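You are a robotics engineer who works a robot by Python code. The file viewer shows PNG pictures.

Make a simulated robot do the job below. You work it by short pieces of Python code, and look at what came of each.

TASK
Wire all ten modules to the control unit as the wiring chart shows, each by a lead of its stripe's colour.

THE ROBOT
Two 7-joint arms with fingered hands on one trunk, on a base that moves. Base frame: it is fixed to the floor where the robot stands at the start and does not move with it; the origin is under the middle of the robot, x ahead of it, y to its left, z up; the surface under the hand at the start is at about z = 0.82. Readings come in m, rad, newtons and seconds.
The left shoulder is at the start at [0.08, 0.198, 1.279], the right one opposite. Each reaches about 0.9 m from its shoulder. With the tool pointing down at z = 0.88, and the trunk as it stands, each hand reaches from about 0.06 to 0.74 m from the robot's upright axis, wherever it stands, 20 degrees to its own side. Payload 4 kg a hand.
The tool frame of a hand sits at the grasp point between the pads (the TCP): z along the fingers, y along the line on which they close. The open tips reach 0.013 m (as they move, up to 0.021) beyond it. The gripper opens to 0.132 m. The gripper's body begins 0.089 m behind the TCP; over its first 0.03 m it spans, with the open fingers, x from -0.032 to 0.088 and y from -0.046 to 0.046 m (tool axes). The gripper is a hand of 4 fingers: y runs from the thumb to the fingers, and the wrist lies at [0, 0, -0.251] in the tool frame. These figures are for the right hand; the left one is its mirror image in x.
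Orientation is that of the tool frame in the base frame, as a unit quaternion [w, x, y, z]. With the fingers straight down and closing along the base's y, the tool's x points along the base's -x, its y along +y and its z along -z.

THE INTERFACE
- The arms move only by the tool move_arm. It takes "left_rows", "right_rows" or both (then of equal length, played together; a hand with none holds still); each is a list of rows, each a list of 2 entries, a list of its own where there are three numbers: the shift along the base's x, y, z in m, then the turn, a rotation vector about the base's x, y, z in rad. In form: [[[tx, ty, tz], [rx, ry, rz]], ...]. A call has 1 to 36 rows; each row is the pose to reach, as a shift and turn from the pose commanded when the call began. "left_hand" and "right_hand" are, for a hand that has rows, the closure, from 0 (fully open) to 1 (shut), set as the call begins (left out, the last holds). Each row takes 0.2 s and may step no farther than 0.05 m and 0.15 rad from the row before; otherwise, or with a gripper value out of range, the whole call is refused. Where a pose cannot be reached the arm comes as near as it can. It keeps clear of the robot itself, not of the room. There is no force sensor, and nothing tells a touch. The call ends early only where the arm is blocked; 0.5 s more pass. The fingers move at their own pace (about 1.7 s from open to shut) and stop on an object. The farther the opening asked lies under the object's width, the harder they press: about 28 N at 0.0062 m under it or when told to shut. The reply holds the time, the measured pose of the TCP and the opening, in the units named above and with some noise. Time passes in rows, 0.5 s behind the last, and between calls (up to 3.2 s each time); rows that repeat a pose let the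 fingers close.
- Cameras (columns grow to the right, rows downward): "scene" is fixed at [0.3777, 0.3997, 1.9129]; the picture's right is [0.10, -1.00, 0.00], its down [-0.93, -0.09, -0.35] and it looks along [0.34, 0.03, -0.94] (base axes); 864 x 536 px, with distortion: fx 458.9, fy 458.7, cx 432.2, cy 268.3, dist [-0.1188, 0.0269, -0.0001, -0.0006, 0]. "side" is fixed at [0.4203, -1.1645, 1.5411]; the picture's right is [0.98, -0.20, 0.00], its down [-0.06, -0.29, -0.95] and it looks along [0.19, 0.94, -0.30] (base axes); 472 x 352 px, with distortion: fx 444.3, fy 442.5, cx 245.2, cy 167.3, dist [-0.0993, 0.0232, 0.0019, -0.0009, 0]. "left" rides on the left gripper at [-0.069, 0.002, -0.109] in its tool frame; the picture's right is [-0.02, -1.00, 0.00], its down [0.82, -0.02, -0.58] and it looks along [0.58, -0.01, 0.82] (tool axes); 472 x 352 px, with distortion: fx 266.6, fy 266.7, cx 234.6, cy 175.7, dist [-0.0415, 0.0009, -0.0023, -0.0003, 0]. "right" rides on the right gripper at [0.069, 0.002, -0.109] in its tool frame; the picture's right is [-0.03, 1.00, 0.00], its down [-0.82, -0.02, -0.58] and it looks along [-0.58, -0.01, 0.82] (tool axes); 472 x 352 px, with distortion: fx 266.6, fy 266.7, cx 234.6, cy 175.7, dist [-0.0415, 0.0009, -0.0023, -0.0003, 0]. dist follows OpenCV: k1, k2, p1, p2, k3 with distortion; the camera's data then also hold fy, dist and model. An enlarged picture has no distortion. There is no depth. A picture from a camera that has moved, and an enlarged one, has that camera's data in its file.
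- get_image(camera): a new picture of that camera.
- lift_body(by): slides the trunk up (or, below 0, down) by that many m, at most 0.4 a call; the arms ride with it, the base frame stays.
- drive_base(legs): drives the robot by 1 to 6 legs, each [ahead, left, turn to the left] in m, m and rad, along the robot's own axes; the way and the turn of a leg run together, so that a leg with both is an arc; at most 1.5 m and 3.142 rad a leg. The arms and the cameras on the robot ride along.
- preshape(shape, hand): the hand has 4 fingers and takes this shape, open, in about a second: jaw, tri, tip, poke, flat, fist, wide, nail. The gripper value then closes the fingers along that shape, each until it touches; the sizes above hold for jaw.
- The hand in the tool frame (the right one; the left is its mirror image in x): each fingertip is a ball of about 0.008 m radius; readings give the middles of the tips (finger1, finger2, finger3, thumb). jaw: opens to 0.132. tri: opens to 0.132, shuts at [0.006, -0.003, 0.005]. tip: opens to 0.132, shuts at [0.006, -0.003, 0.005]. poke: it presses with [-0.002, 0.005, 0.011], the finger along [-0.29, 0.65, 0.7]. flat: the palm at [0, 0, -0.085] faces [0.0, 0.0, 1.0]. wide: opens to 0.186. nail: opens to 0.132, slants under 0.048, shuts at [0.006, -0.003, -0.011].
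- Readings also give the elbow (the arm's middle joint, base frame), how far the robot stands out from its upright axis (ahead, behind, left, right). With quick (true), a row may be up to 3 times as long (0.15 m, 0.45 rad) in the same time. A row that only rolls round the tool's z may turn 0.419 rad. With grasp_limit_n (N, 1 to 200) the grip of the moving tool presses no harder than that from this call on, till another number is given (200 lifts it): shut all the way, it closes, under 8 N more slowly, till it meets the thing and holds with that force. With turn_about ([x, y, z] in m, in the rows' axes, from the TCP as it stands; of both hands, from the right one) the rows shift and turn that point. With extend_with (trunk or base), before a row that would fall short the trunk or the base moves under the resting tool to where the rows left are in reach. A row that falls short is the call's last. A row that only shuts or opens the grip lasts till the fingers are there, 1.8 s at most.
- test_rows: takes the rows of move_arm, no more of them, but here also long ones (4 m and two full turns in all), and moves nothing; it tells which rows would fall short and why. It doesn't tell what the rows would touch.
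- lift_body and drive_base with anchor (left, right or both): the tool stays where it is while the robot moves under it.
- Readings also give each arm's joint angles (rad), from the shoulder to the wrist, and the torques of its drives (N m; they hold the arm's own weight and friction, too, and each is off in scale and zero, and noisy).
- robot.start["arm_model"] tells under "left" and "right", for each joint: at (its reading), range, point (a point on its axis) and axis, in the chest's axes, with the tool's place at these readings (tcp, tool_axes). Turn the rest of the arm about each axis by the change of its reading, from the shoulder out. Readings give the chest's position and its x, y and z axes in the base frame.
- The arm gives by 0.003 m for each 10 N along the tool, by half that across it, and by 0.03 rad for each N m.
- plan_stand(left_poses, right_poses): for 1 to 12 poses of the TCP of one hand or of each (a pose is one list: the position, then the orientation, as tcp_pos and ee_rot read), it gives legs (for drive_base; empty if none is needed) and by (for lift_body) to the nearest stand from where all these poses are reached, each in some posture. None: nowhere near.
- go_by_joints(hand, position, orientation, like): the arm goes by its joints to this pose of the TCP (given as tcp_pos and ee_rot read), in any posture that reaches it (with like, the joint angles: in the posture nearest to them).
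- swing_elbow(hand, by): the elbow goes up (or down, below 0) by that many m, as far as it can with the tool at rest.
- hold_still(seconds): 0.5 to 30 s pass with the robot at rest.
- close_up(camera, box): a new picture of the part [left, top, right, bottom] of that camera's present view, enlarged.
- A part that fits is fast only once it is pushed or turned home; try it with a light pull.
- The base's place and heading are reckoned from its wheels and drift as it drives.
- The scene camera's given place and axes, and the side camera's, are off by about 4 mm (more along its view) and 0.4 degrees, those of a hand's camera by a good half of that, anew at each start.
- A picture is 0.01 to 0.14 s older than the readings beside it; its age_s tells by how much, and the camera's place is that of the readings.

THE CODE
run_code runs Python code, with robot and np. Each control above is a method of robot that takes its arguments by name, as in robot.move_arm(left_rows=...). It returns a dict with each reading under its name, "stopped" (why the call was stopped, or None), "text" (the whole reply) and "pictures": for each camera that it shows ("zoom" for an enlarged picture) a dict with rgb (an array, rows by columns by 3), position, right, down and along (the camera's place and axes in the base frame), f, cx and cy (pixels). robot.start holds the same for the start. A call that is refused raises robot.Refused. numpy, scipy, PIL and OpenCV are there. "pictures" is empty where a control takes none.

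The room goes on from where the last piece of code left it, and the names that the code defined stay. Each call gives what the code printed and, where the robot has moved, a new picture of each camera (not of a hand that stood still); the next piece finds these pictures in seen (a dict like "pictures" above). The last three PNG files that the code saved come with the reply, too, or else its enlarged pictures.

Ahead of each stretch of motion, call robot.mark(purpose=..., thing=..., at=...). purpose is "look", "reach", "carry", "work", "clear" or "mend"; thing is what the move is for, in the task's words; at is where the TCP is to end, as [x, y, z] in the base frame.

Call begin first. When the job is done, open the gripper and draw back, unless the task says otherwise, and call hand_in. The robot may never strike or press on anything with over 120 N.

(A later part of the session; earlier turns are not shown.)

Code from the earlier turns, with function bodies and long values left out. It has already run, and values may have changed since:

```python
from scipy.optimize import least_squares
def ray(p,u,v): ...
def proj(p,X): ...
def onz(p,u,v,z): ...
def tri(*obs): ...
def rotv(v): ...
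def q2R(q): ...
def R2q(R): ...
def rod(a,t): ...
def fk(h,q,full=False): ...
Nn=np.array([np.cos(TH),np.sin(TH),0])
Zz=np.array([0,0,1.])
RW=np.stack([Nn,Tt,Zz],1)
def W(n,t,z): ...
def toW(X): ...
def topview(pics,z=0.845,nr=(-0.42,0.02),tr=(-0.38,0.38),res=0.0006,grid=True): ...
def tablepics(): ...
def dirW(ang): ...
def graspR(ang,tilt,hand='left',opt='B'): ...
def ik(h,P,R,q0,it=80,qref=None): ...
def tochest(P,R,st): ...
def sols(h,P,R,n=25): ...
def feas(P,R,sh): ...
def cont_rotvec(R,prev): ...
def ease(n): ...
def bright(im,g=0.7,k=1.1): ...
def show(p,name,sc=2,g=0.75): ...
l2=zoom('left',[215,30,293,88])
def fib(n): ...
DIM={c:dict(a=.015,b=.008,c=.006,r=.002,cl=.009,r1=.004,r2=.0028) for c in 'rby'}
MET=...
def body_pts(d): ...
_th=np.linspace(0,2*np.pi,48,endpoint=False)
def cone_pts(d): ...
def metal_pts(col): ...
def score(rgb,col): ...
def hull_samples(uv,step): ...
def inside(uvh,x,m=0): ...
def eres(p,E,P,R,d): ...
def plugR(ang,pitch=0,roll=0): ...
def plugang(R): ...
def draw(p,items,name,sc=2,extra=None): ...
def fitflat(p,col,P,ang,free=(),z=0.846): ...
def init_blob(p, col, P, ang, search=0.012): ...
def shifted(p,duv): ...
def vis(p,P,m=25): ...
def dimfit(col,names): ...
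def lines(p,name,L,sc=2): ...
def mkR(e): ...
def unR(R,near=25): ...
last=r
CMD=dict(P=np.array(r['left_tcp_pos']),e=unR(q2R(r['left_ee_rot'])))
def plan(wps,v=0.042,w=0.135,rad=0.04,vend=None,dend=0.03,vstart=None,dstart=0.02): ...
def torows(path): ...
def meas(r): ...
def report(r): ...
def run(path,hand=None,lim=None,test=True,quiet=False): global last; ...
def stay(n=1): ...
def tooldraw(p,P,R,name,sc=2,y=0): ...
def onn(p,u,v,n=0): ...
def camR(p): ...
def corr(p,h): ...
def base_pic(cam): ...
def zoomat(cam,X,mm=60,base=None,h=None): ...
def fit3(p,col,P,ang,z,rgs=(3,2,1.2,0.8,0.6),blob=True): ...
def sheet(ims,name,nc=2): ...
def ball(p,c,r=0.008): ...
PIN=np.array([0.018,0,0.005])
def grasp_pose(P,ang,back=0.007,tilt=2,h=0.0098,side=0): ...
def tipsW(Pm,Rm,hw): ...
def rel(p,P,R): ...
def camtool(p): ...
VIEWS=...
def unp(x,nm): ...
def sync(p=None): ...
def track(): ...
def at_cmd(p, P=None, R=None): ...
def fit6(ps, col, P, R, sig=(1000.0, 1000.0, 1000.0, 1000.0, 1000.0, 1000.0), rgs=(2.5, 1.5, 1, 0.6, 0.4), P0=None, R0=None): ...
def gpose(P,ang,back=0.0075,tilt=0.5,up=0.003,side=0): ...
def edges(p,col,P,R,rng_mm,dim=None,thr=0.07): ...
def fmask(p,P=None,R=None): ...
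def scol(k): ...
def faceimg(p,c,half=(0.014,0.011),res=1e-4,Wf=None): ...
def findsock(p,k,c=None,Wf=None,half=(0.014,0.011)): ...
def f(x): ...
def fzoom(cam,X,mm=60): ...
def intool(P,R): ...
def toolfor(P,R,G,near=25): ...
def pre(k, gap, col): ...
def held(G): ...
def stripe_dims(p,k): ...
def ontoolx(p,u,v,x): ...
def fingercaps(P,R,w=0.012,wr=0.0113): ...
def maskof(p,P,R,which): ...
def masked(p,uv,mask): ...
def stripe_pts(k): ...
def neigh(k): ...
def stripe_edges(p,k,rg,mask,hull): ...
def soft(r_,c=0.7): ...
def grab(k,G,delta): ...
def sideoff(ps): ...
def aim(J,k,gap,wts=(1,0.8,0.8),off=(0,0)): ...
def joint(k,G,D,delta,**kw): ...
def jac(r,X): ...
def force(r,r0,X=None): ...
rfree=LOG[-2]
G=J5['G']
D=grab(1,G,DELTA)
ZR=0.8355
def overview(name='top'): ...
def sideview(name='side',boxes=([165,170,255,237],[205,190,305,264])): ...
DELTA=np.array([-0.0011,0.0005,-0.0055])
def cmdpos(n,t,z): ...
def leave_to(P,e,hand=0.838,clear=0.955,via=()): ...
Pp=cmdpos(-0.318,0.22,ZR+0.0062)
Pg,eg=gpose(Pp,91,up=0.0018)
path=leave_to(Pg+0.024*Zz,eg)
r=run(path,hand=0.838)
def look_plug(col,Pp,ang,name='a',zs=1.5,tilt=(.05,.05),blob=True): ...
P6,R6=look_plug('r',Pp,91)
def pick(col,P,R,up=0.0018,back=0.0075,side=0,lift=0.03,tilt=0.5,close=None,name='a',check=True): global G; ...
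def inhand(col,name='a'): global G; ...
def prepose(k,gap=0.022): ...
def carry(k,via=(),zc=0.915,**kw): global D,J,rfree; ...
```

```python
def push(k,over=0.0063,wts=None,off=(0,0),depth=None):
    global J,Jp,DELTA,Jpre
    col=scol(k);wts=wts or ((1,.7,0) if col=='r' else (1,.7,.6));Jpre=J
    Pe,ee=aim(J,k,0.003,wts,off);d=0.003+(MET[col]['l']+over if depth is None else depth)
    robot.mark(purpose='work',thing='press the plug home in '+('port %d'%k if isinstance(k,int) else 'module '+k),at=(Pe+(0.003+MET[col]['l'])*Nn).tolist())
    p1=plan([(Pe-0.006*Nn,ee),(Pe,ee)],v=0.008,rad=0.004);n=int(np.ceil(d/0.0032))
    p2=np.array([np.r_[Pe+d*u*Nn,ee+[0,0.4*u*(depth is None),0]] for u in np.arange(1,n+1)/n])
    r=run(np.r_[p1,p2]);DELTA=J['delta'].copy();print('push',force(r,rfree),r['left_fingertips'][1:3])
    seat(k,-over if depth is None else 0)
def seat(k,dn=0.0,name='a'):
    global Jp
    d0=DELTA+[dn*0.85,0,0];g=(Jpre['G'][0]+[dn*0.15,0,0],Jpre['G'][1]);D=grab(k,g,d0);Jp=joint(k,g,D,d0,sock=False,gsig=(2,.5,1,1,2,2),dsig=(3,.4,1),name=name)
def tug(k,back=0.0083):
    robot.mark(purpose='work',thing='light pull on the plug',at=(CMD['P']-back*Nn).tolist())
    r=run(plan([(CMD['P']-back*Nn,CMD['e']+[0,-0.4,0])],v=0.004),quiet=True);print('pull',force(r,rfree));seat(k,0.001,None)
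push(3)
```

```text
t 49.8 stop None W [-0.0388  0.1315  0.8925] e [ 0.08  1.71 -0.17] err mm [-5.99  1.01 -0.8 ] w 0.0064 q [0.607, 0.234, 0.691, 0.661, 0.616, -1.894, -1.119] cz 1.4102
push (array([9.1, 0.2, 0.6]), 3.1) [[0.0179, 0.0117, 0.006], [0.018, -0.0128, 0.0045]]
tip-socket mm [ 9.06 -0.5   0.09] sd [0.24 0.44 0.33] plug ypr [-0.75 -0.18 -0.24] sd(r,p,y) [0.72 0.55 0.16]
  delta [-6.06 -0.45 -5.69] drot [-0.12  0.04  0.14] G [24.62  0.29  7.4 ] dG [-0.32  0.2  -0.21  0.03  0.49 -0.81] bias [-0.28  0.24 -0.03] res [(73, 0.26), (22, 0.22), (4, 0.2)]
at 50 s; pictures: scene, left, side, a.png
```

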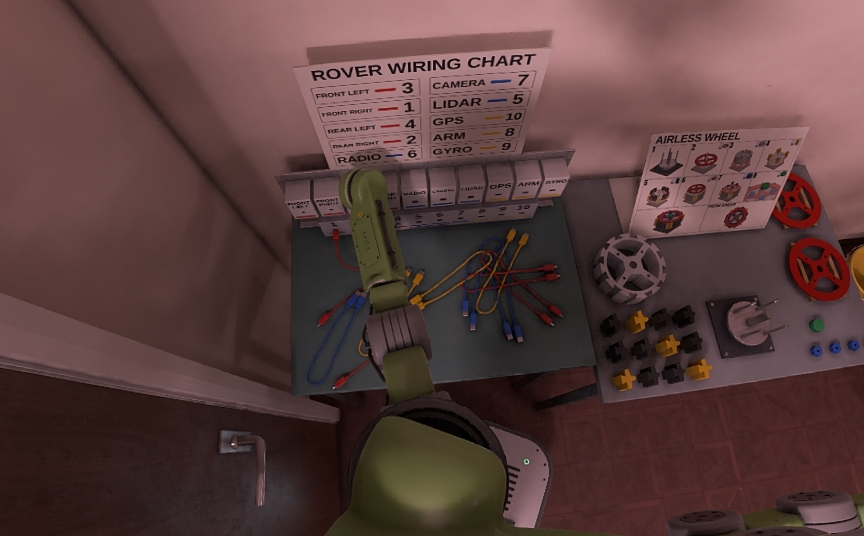

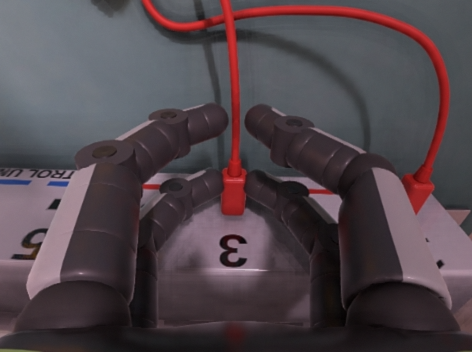

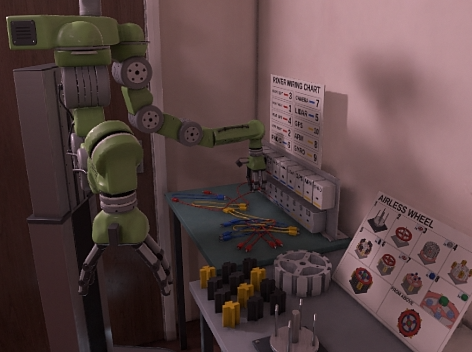

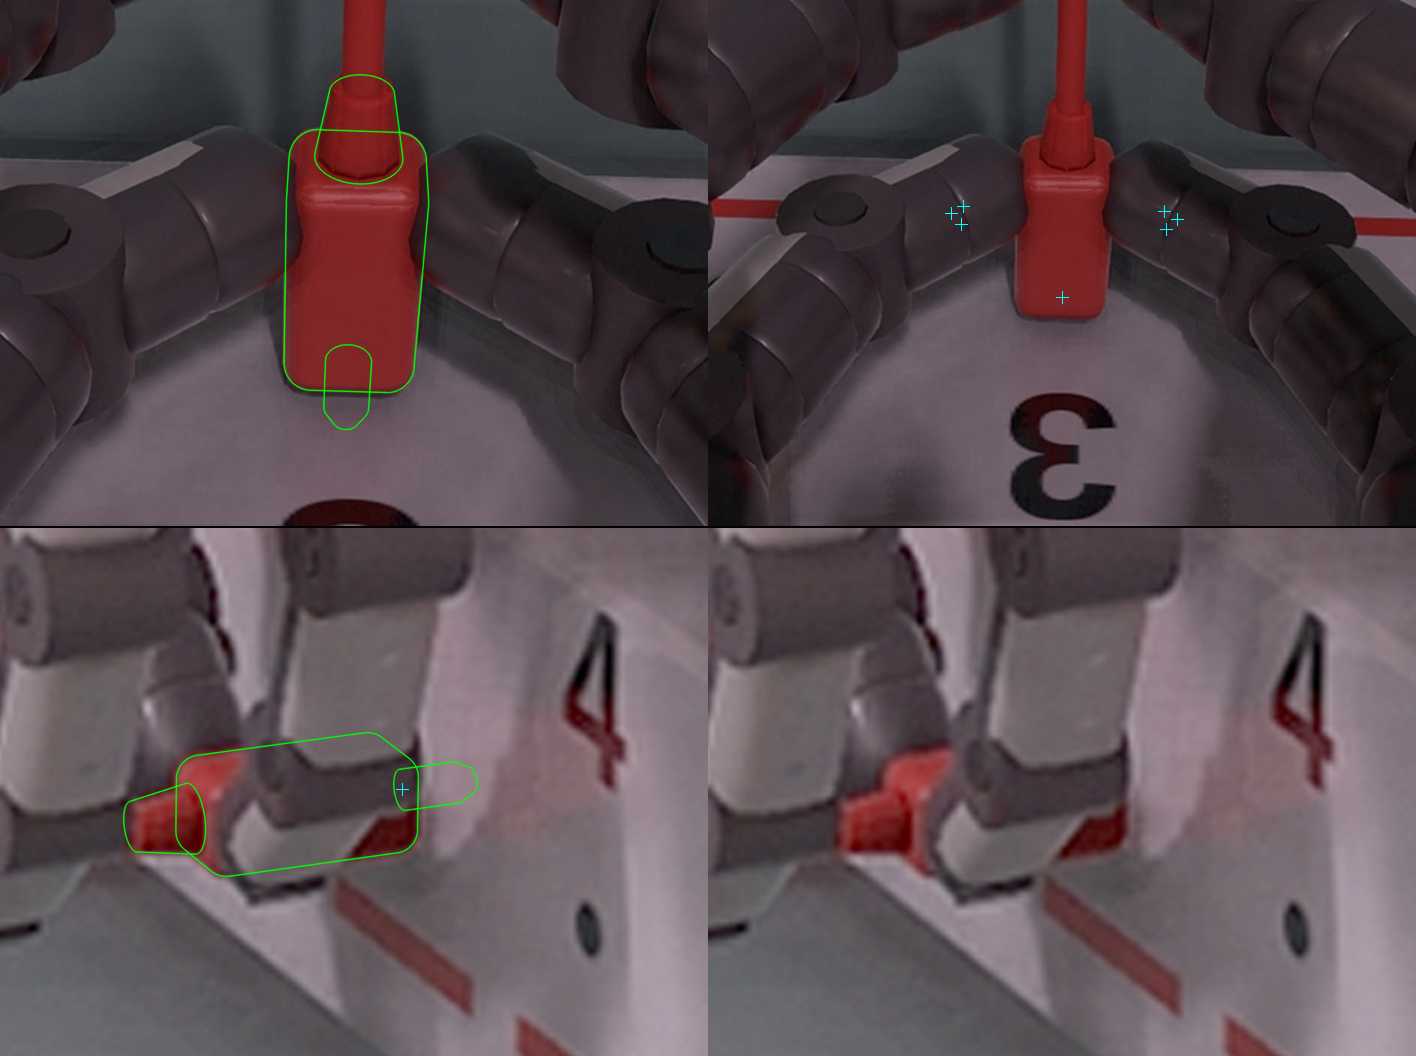

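```python
r=run(plan([(CMD['P']+0.002*Nn,CMD['e'])],v=0.002),quiet=True);print('push',force(r,rfree));seat(3,-0.0083,None)
tug(3,0.0098)
TP=overview();sideview()
```

```text
push (array([13. , -0.6, -0.7]), 3.1)
tip-socket mm [ 9.27 -0.16 -0.08] sd [0.24 0.44 0.33] plug ypr [-0.39 -0.65 -0.3 ] sd(r,p,y) [0.71 0.56 0.17]
  delta [-7.55 -0.46 -5.74] drot [-0.11  0.06  0.13] G [24.32  0.09  7.3 ] dG [-0.32 -0.01 -0.3  -0.04  0.93 -0.44] bias [-0.23  0.21 -0.03] res [(71, 0.24), (23, 0.29), (4, 0.19)]
pull (array([-4.5, -0.8,  3.9]), 2.0)
tip-socket mm [ 9.52  0.06 -0.31] sd [0.25 0.45 0.32] plug ypr [-0.31 -1.49 -0.37] sd(r,p,y) [0.73 0.53 0.17]
  delta [ 1.19 -0.39 -5.06] drot [-0.1  -0.06  0.15] G [25.65 -0.02  7.79] dG [-0.38 -0.12  0.18 -0.11  1.5  -0.38] bias [-0.36  0.19 -0.06] res [(70, 0.26), (24, 0.22), (3, 0.16)]
at 52 s; pictures: scene, side, top.png, side.png
```

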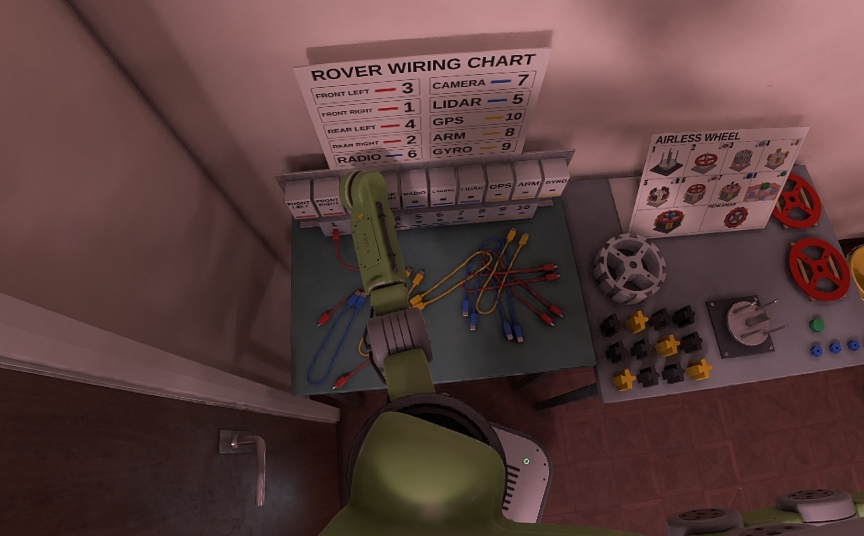

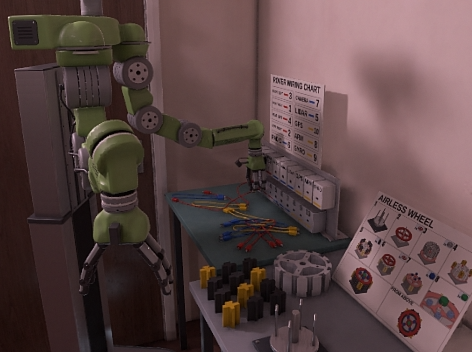

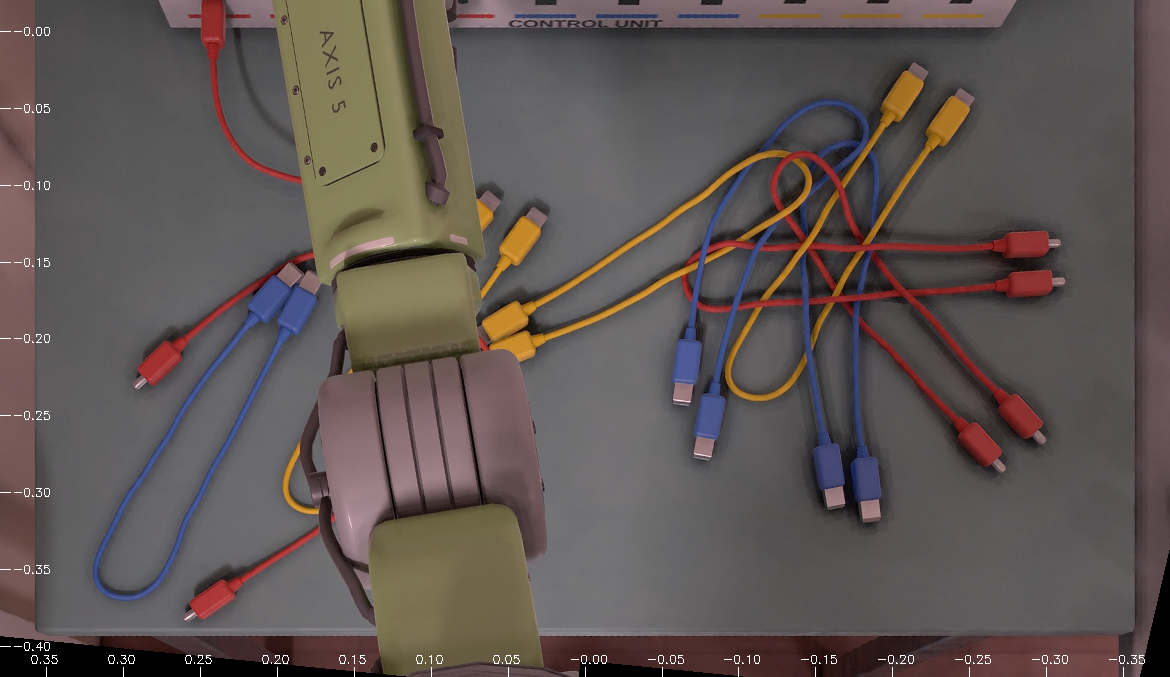

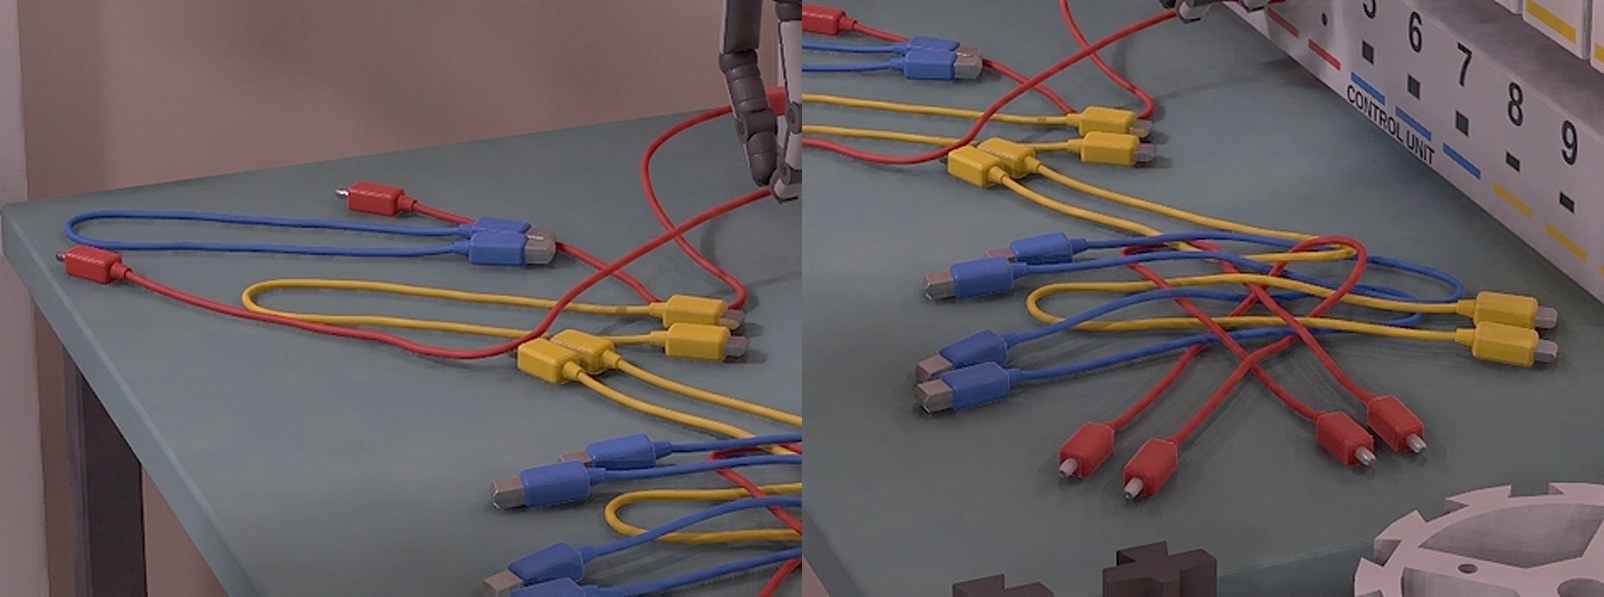

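```python
DELTA=np.array([-0.001,0.0,-0.0056])
def goto_plug(n,t,ang,thing,back=0.0075,h=0.024,hand=0.835,via=(),clear=0.955):
    global Pp
    Pp=cmdpos(n,t,ZR+0.0062);Pg,eg=gpose(Pp,ang,up=0.0018,back=back)
    path=leave_to(Pg+h*Zz,eg,via=via,clear=clear);print(len(path),'rows')
    robot.mark(purpose='clear',thing='the seated plug',at=path[min(7,len(path)-1),:3].tolist())
    robot.mark(purpose='reach',thing=thing,at=Pg.tolist())
    return run(path,hand=hand)
r=goto_plug(-0.182,0.188,-32,'left blue lead, first plug',back=0.022,hand=0.83)
P6,R6=look_plug('b',Pp,-32,blob=False)
Pn,Rn=look_plug('b',cmdpos(-0.172,0.203,ZR+0.0062),-42,name='b',blob=False)
print('neighbour in plug axes',R6.T@(Pn-P6)*1e3)
```

```text
13 rows
t 55.5 stop None W [-0.2166  0.2099  0.8764] e [-32.27   0.49  -0.14] err mm [-1.66  0.64 -1.54] w 0.0217 q [0.906, -0.368, 0.859, 1.22, 0.735, -2.114, -1.862] cz 1.4095
plug [-0.1809  0.1897  0.849 ] [-29.54  -0.01  -0.  ] {'med': 0.55, 'n': 129, 'sd': [0.24, 0.15, 0.32, 0.05, 0.05, 0.13]}
plug [-0.1725  0.2063  0.8476] [-42.63  -0.    -0.  ] {'med': 0.27, 'n': 88, 'sd': [0.27, 0.13, 0.36, 0.05, 0.05, 0.17]}
neighbour in plug axes [-0.8141 18.5806 -1.4222]
at 56 s; pictures: scene, left, side, a.png, b.png
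```

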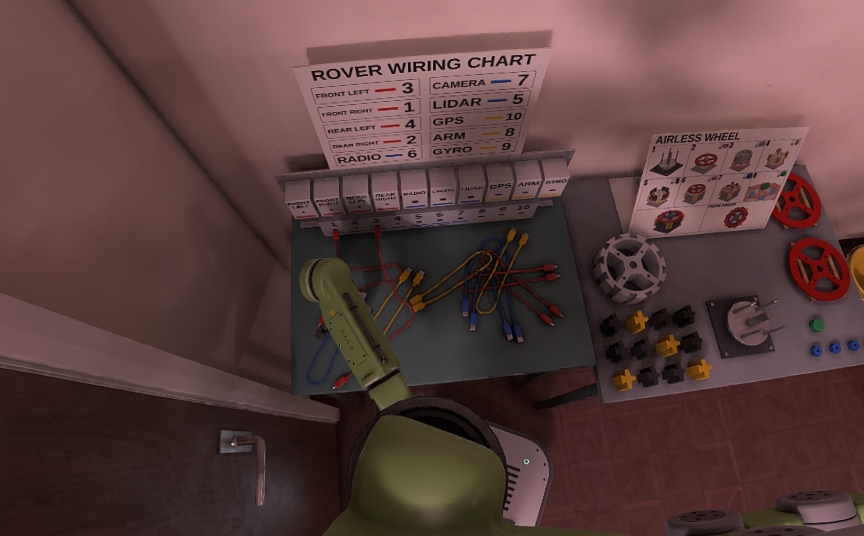

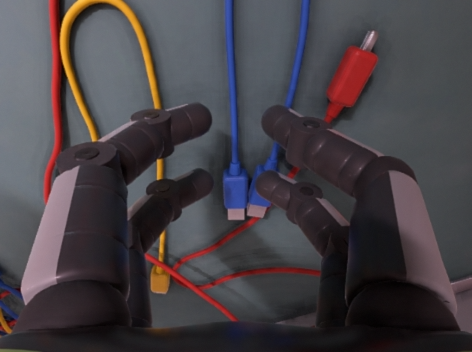

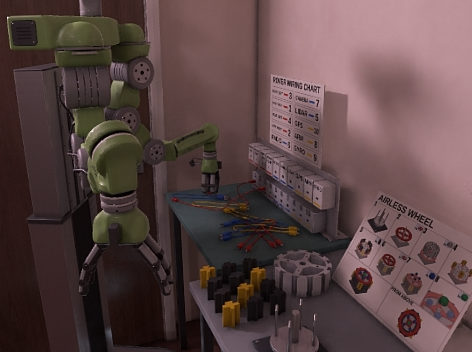

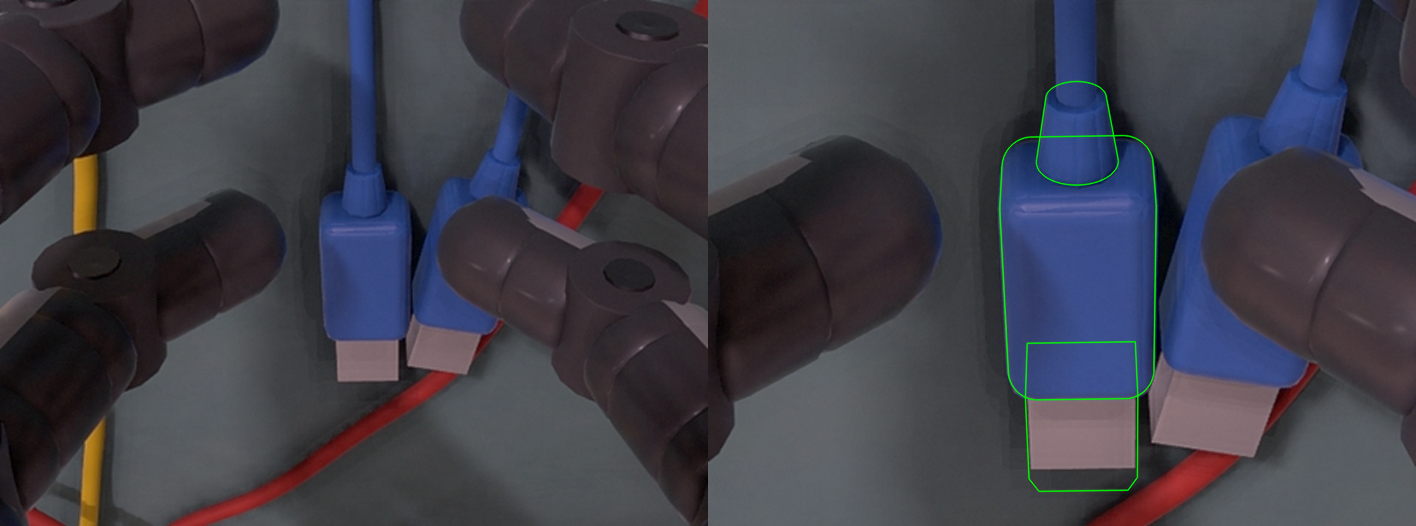

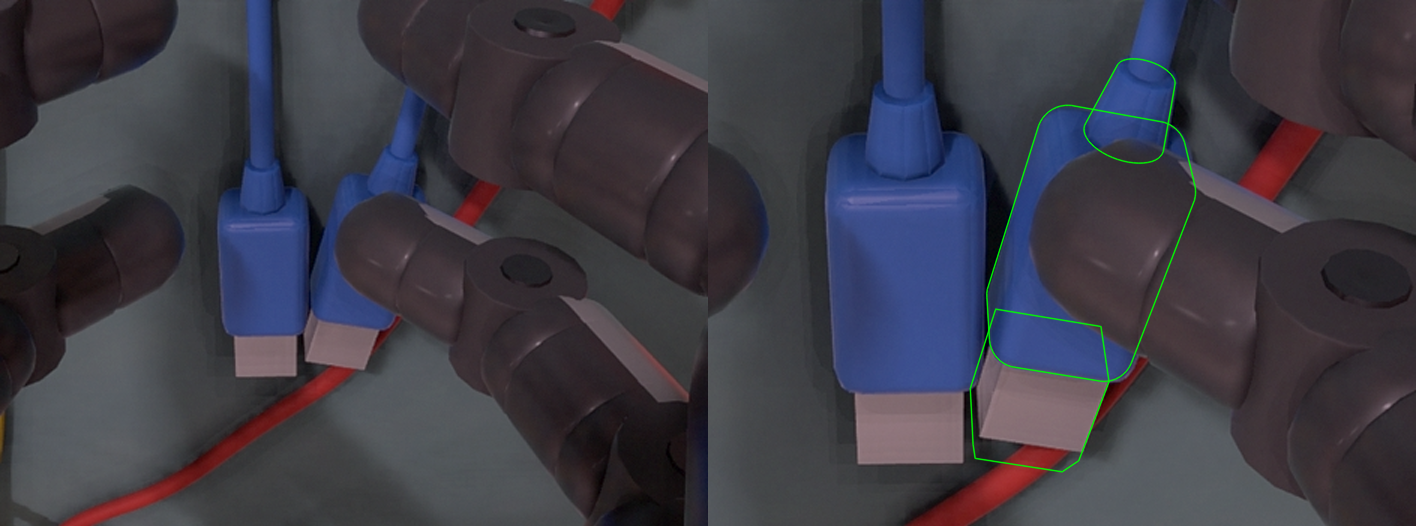

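```python
ZC=0.8407
def refit_dims(col,obs,keys=('a','b','c','r','r1','r2')):
    # obs: (picture, P, yaw, z tied to the table?)
    x=np.r_[[DIM[col][k]*1e3 for k in keys],np.concatenate([np.r_[toW(P)*1e3,a] for p,P,a,t in obs])];n0=len(keys);x0=x.copy()
    dd=lambda x:{**DIM[col],**{k:v*1e-3 for k,v in zip(keys,x)}}
    def pose(x,i): v=x[n0+4*i:n0+4*i+4];return W(*(v[:3]*1e-3)),plugR(v[3])
    for rg in (2,1.5,1,0.7,0.5):
        Es=[edges(o[0],col,*pose(x,i),rg,dd(x)) for i,o in enumerate(obs)]
        f=lambda x:np.r_[np.concatenate([soft(eres(o[0],Es[i],*pose(x,i),dd(x))) for i,o in enumerate(obs)]),[(x[n0+4*i+2]-ZC*1e3-dd(x)['c']*1e3)/(0.1 if o[3] else 5) for i,o in enumerate(obs)],(x[:n0]-x0[:n0])/0.7]
        s=least_squares(f,x);x=s.x
    print(x[:n0].round(2),x[n0:].reshape(-1,4).round(1),np.median(abs(s.fun)));return dd(x),[pose(x,i) for i in range(len(obs))]
b=at_cmd(base_pic('left'));pb=at_cmd(zoomat('left',P6,55,b))
DIM['b'],po=refit_dims('b',[(pb,P6,-29.5,True),(VIEWS[2][0],W(-.1624,.2181,.846),-29,False),(VIEWS[3][0],W(-.1786,.1888,.846),-28.5,False),(VIEWS[8][0],W(-.1632,.2185,.845),-29,False)])
def inplug(p,P,R,u,v,ax,val):
    o,d=ray(p,u,v);o=R.T@(o-P);d=R.T@d;return ((o+d*(val-o[ax])/d[ax])*1e3).round(1)
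for h in (0.0035,0.004,0.0045):
    print(h,[inplug(l2,*po[2],u/2,v/2,2,h) for u,v in ((592,243),(704,252),(586,349),(689,357))],[inplug(l2,*po[2],u/2,v/2,2,h-.001) for u,v in ((604,214),(697,222))],[inplug(pb,*po[0],(u-708)/1.5,v/1.5,2,h) for u,v in ((1030,468),(1135,467))])
MET['b'].update(l=0.014,w=0.006,h=0.004,ch=0.003)
ps=fzoom('side',po[0][0]+RW@DELTA);q=dict(ps);q['rgb']=bright(ps['rgb'],.8);i3=draw(q,[('b',po[0][0]+RW@DELTA,po[0][1])],None,6)[790:1318,1060:1768]
sheet([draw(pb,[('b',*po[0])],None,1.5),draw(l2,[('b',*po[2])],None,1.5),i3,draw(VIEWS[8][0],[('b',*po[3])],None,1.5)],'a')
```

```text
[13.87  7.93  6.48  3.15  4.05  2.97] [[-179.5  188.9  847.2  -29.5]
 [-165.   219.   836.3  -29.2]
 [-178.9  188.8  844.8  -28.5]
 [-162.4  217.9  844.5  -28.8]] 0.24042615689567004
0.0035 [array([24.5,  6. ,  3.5]), array([24.5, -6.3,  3.5]), array([13.7,  5.2,  3.5]), array([13.7, -6.3,  3.5])] [array([27.3,  5. ,  2.5]), array([27.2, -5.2,  2.5])] [array([26.1, -4.5,  3.5]), array([26.1,  7.4,  3.5])]
0.004 [array([24.6,  6.1,  4. ]), array([24.5, -6.2,  4. ]), array([13.8,  5.3,  4. ]), array([13.8, -6.3,  4. ])] [array([27.4,  5.1,  3. ]), array([27.3, -5.2,  3. ])] [array([25.6, -4.5,  4. ]), array([25.6,  7.4,  4. ])]
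0.0045 [array([24.6,  6.2,  4.5]), array([24.6, -6.2,  4.5]), array([13.9,  5.3,  4.5]), array([13.9, -6.2,  4.5])] [array([27.4,  5.1,  3.5]), array([27.4, -5.1,  3.5])] [array([25.1, -4.4,  4.5]), array([25.1,  7.3,  4.5])]
at 56 s; pictures: a.png
```

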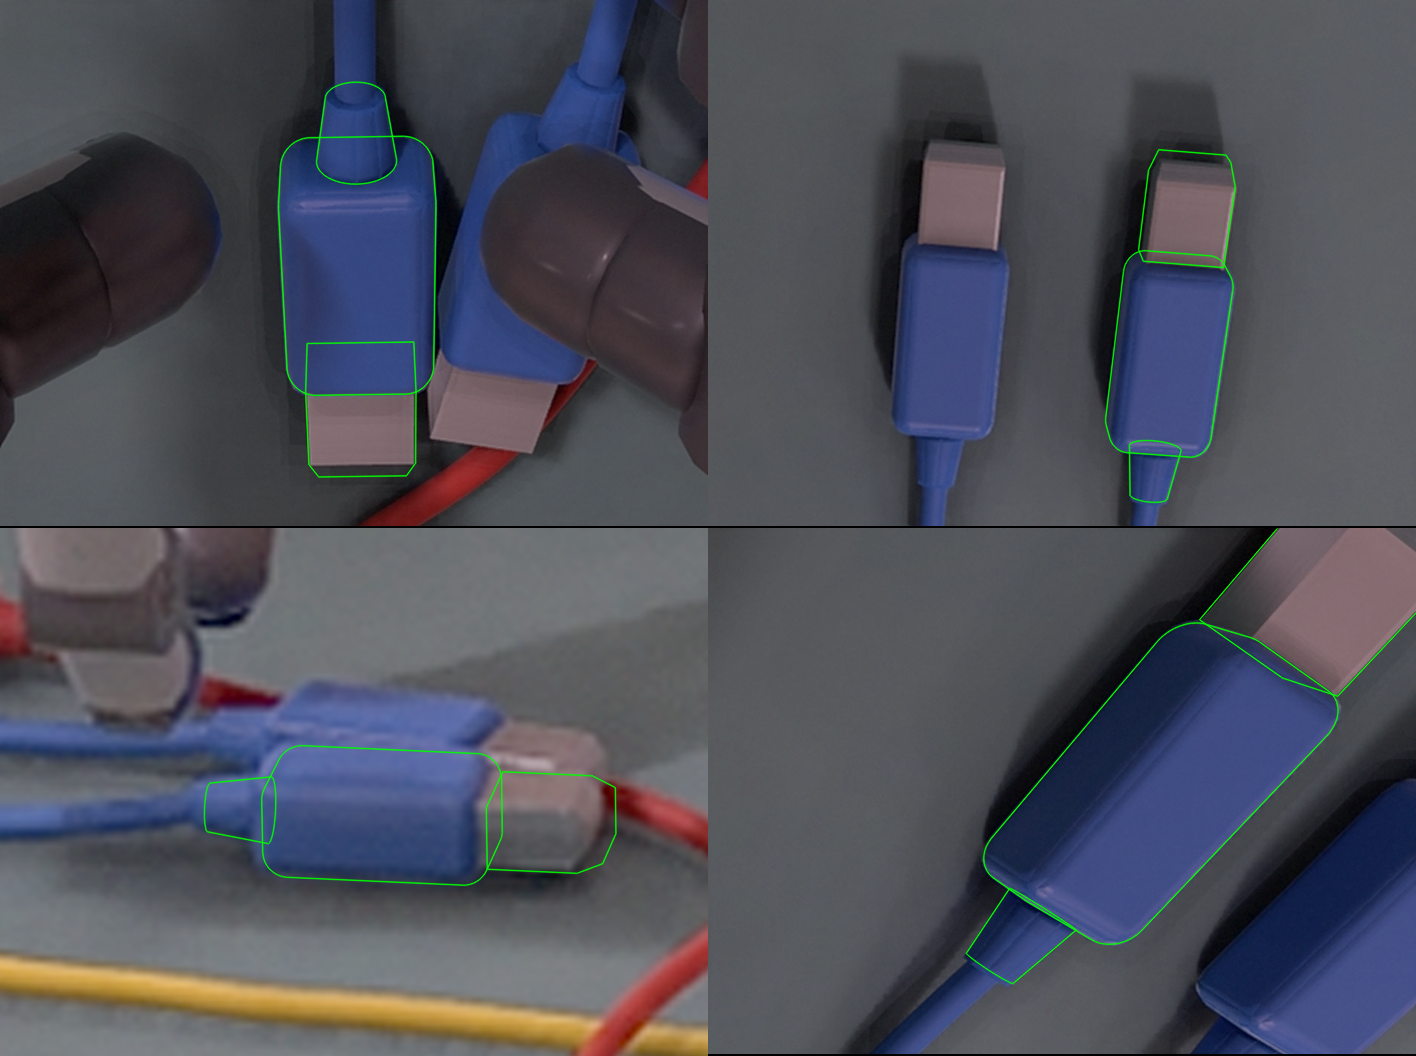

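```python
MET['b'].update(l=0.0135,w=0.0061,h=0.0043,ch=0.0027)
def metal_pts(col):
    m=MET[col];a=DIM[col]['a'];o=[]
    for x_,k in ((a,0),(a+m['l']-m['ch'],0),(a+m['l'],1)):
        if col=='r': o.append(np.c_[np.full(48,x_),(m['w']-k*.001)*np.cos(_th),(m['w']-k*.001)*np.sin(_th)])
        else: o.append(np.array([[x_,i*(m['w']-k*.001),j*(m['h']-k*m.get('cv',.0025))] for i in(1,-1) for j in(1,-1)]))
    return np.vstack(o)
P6,R6=po[0]
def slide_in(P,R,side,back0=0.028,up=0.0018,back=0.0075):
    a=plugang(R);ang=(a[0]-CMD['e'][0]+180)%360-180+CMD['e'][0];g=lambda bk,s_,u=0:gpose(P,ang,back=bk,side=s_,up=up+u)
    r0=last
    r=run(plan([g(back0,side,0.014),g(back0,side,0.0004),g(back0-0.004,side*0.2,0.0004),g(back,0)],v=0.007,vend=0.004,dend=0.015,rad=0.002),quiet=True);print('down',force(r,r0,CMD['P']),r['left_width'])
def relook(col,P,R,name='a'):
    b=at_cmd(base_pic('left'));pa=at_cmd(zoomat('left',P,55,b));w_=last['left_width']/2+0.008
    pa['mask']=[(c0,r_) for c0,r_,s_,x_ in fingercaps(CMD['P'],mkR(CMD['e']),w_,w_)]
    P,R,inf=fit6([pa],col,P,R,sig=(1e3,1e3,1.5,.3,1,1e3),rgs=(4,2.5,1.5,1,0.6,0.4));pin=R.T@(CMD['P']+mkR(CMD['e'])@PIN-P)*1e3
    print('pinch in plug',pin.round(2),toW(P),plugang(R).round(1),inf);sheet([draw(at_cmd(zoomat('left',P-0.02*R[:,0],130,b)),[],None,1.5),draw(pa,[(col,P,R)],None,1.5)],name);return P,R
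slide_in(P6,R6,-0.006);P7,R7=relook('b',P6,R6)
```

```text
down (array([-0.4, -1.1,  1.3]), 0.7) 0.022
pinch in plug [-8.24  0.23  3.7 ] [-0.1789  0.1884  0.8454] [-29.4   0.6  -0. ] {'med': 0.28, 'n': 134, 'sd': [0.21, 0.12, 0.3, 0.27, 0.61, 0.14]}
at 58 s; pictures: scene, left, side, a.png
```

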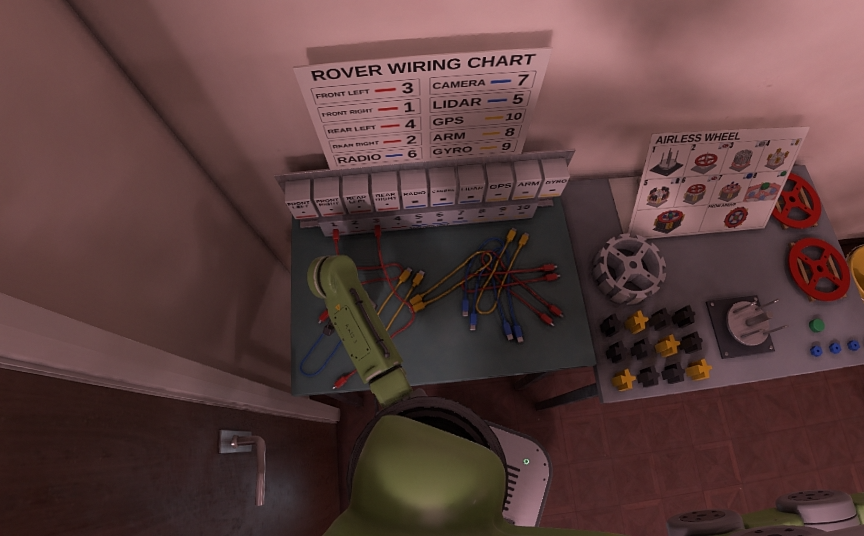

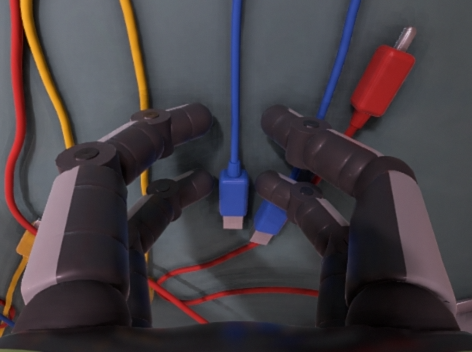

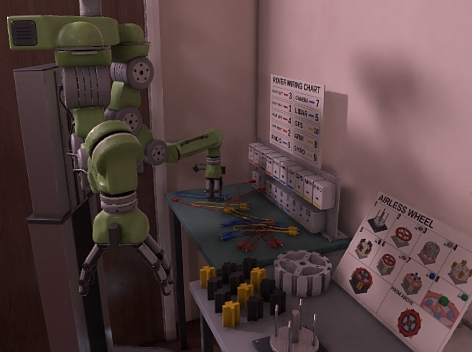

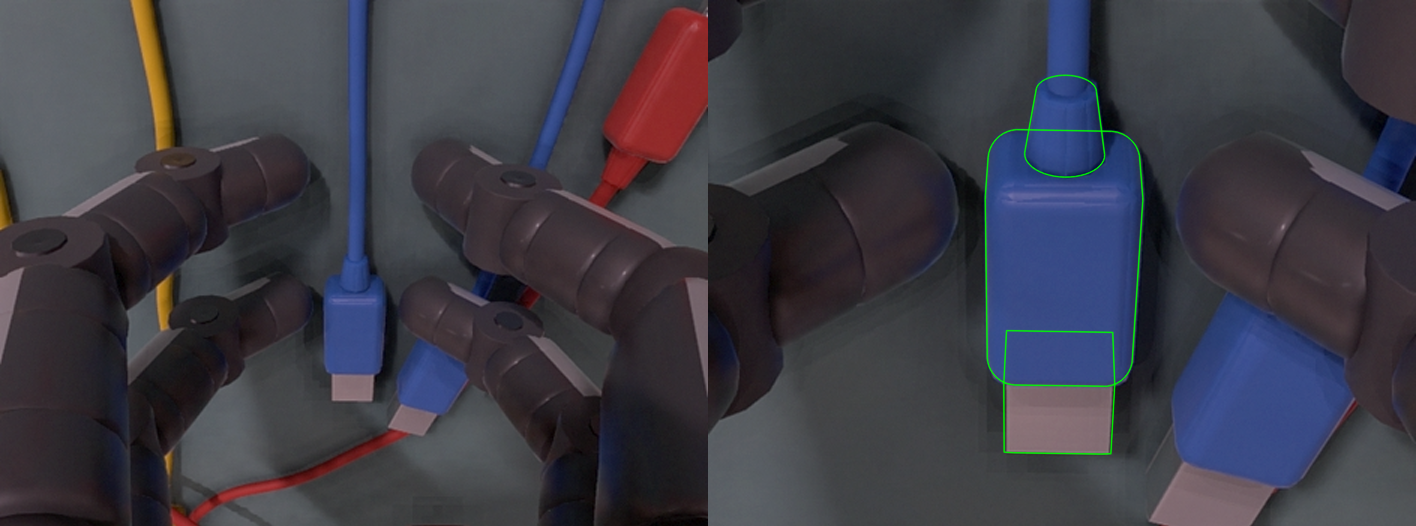

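```python
def close_on(col,P,R,up=0.002,back=0.0075,lift=0.03,close=None,tilt=0.5):
    global G
    a=plugang(R);ang=(a[0]-CMD['e'][0]+180)%360-180+CMD['e'][0];Pg,eg=gpose(P,ang,back=back,up=up,tilt=tilt)
    Rc=mkR(eg);G=((Rc.T@(P-Pg))*[1,0,1],Rc.T@R)
    cl=close or 1-(2*DIM[col]['b']-0.0078)/0.132
    far=np.linalg.norm(Pg-CMD['P'])>0.003 or abs(eg[0]-CMD['e'][0])>4
    if far: run(plan([(Pg,eg)],v=0.004,w=0.06),quiet=True)
    path=np.tile(np.r_[Pg,eg],(3,1))
    if lift: n=int(np.ceil(lift/0.011));path=np.r_[path,[np.r_[Pg+lift*u*Zz,eg] for u in ease(n)[0]]]
    run(path,hand=cl,test=False)
close_on('b',P7,R7);inhand('b')
```

```text
t 59.8 stop None W [-0.2012  0.2027  0.8814] e [-29.7    0.34   0.06] err mm [-0.03  1.82 -0.82] w 0.0099 q [0.867, -0.342, 0.878, 1.183, 0.735, -2.121, -1.775] cz 1.4095
G [25.49 -0.01  7.65] ypr [ 0.44  0.15 -0.07] {'med': 0.2, 'n': 78, 'sd': [0.36, 0.2, 0.52, 0.89, 1.02, 0.17]} [[-0.0185, 0.0032, 0.0007], [0.0186, 0.0128, 0.0037], [0.0179, -0.0127, 0.0036], [-0.0188, -0.0054, 0.0032]]
at 60 s; pictures: scene, left, side, a.png
```

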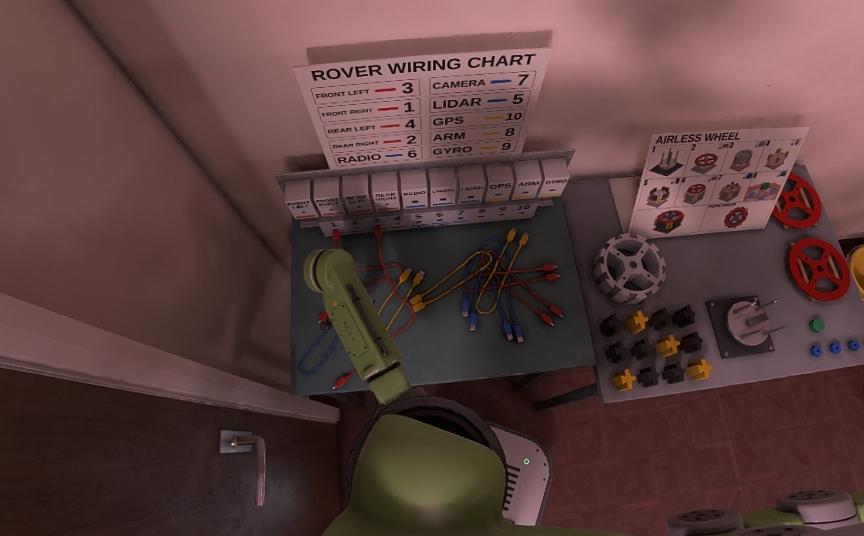

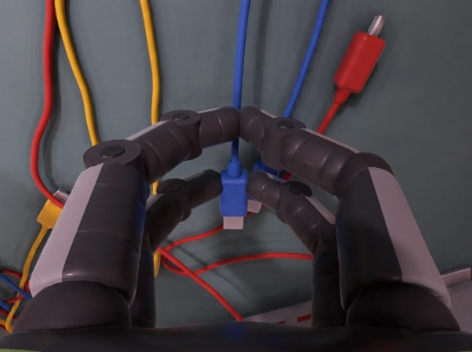

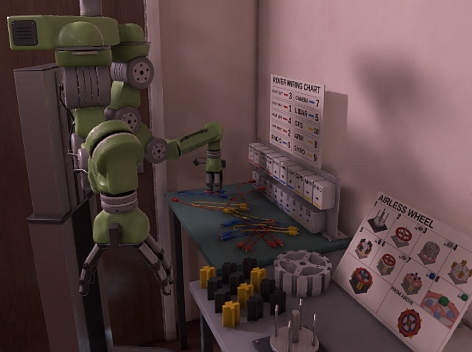

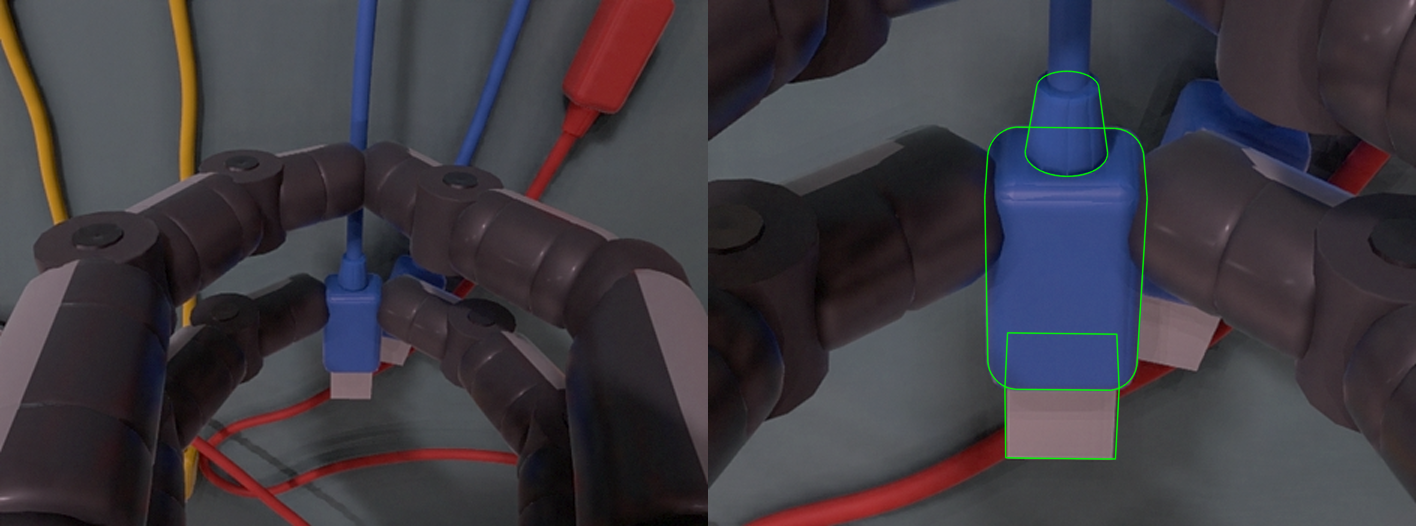

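```python
carry(5,via=[(W(-0.19,0.16,0.925),[-28,.5,0])],zc=0.92)
```

```text
11 rows
t 62.4 stop None W [-0.0754  0.0264  0.8924] e [-0.27  0.13  0.1 ] err mm [-1.49  0.19 -1.69] w 0.0086 q [0.391, 0.024, 0.857, 0.754, 0.661, -1.998, -0.855] cz 1.4097
tip-socket mm [-23.4   -0.32   1.84] sd [0.18 0.16 0.3 ] plug ypr [-0.26  1.93 -0.67] sd(r,p,y) [0.89 0.57 0.19]
  delta [-2.19 -0.2  -3.81] drot [ 0.13 -0.11  0.1 ] G [25.28  0.06  8.56] dG [-0.21  0.07  0.91 -0.81 -1.82 -0.37] bias [-0.3   0.28  0.26] res [(78, 0.23), (23, 0.21), (38, 0.37), (2, 0.23)]
at 63 s; pictures: scene, left, side, a.png
```

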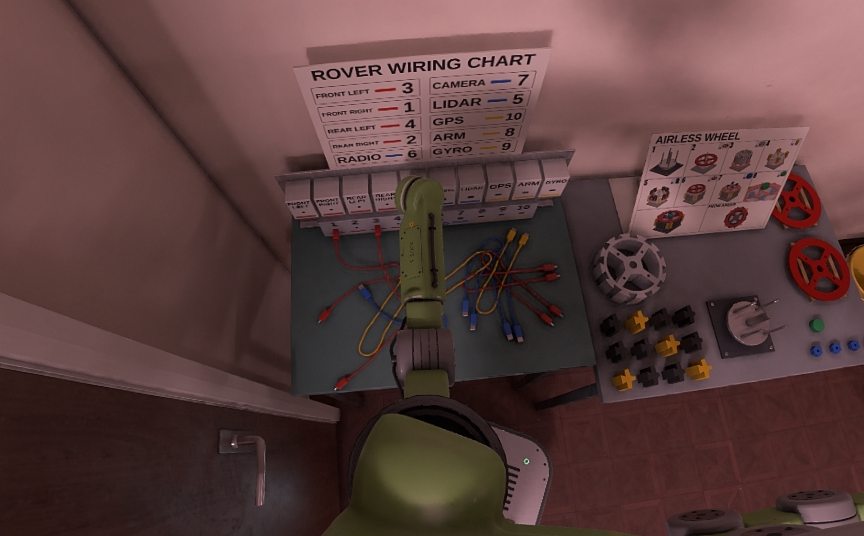

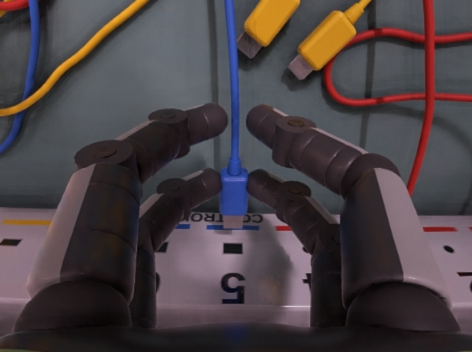

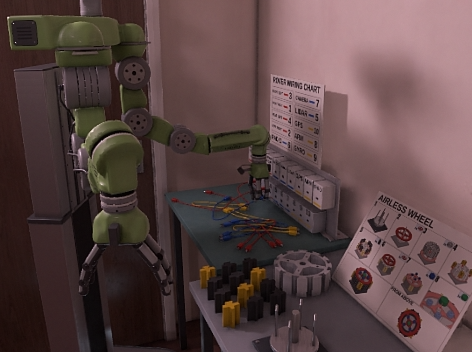

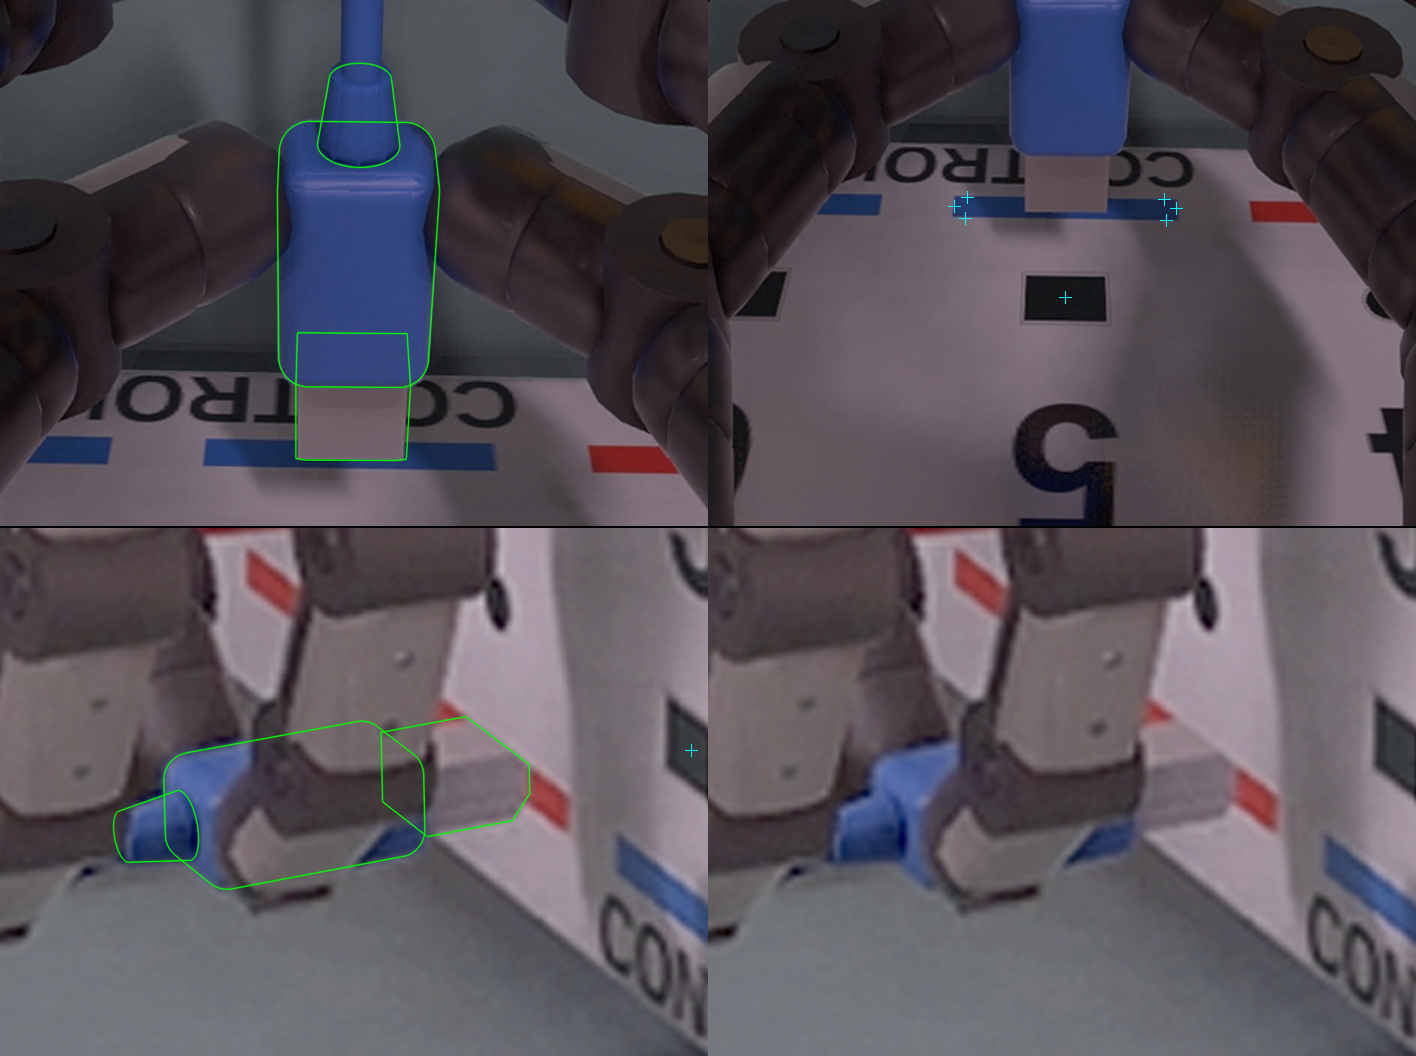

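```python
push(5,over=0.008,wts=(1,.45,.6))
```

```text
t 66.0 stop None W [-0.0335  0.027   0.8926] e [-0.26 -0.56  0.17] err mm [-4.57  0.78 -0.45] w 0.0081 q [0.396, 0.278, 0.689, 0.595, 0.614, -1.913, -0.904] cz 1.4098
push (array([ 7.6, -0. ,  1.5]), 4.8) [[0.0184, 0.01, 0.0037], [0.0177, -0.01, 0.004]]
tip-socket mm [14.01  0.14  0.21] sd [0.26 0.44 0.43] plug ypr [-0.06  0.72 -0.52] sd(r,p,y) [0.64 0.71 0.17]
  delta [-5.84 -0.33 -4.07] drot [-0.16  0.19  0.16] G [21.41 -0.27  7.99] dG [-2.67 -0.32 -0.57  0.04  0.45 -0.13] bias [0.05 0.02 0.02] res [(78, 0.25), (19, 0.2), (4, 0.41)]
at 66 s; pictures: scene, left, side, a.png
```

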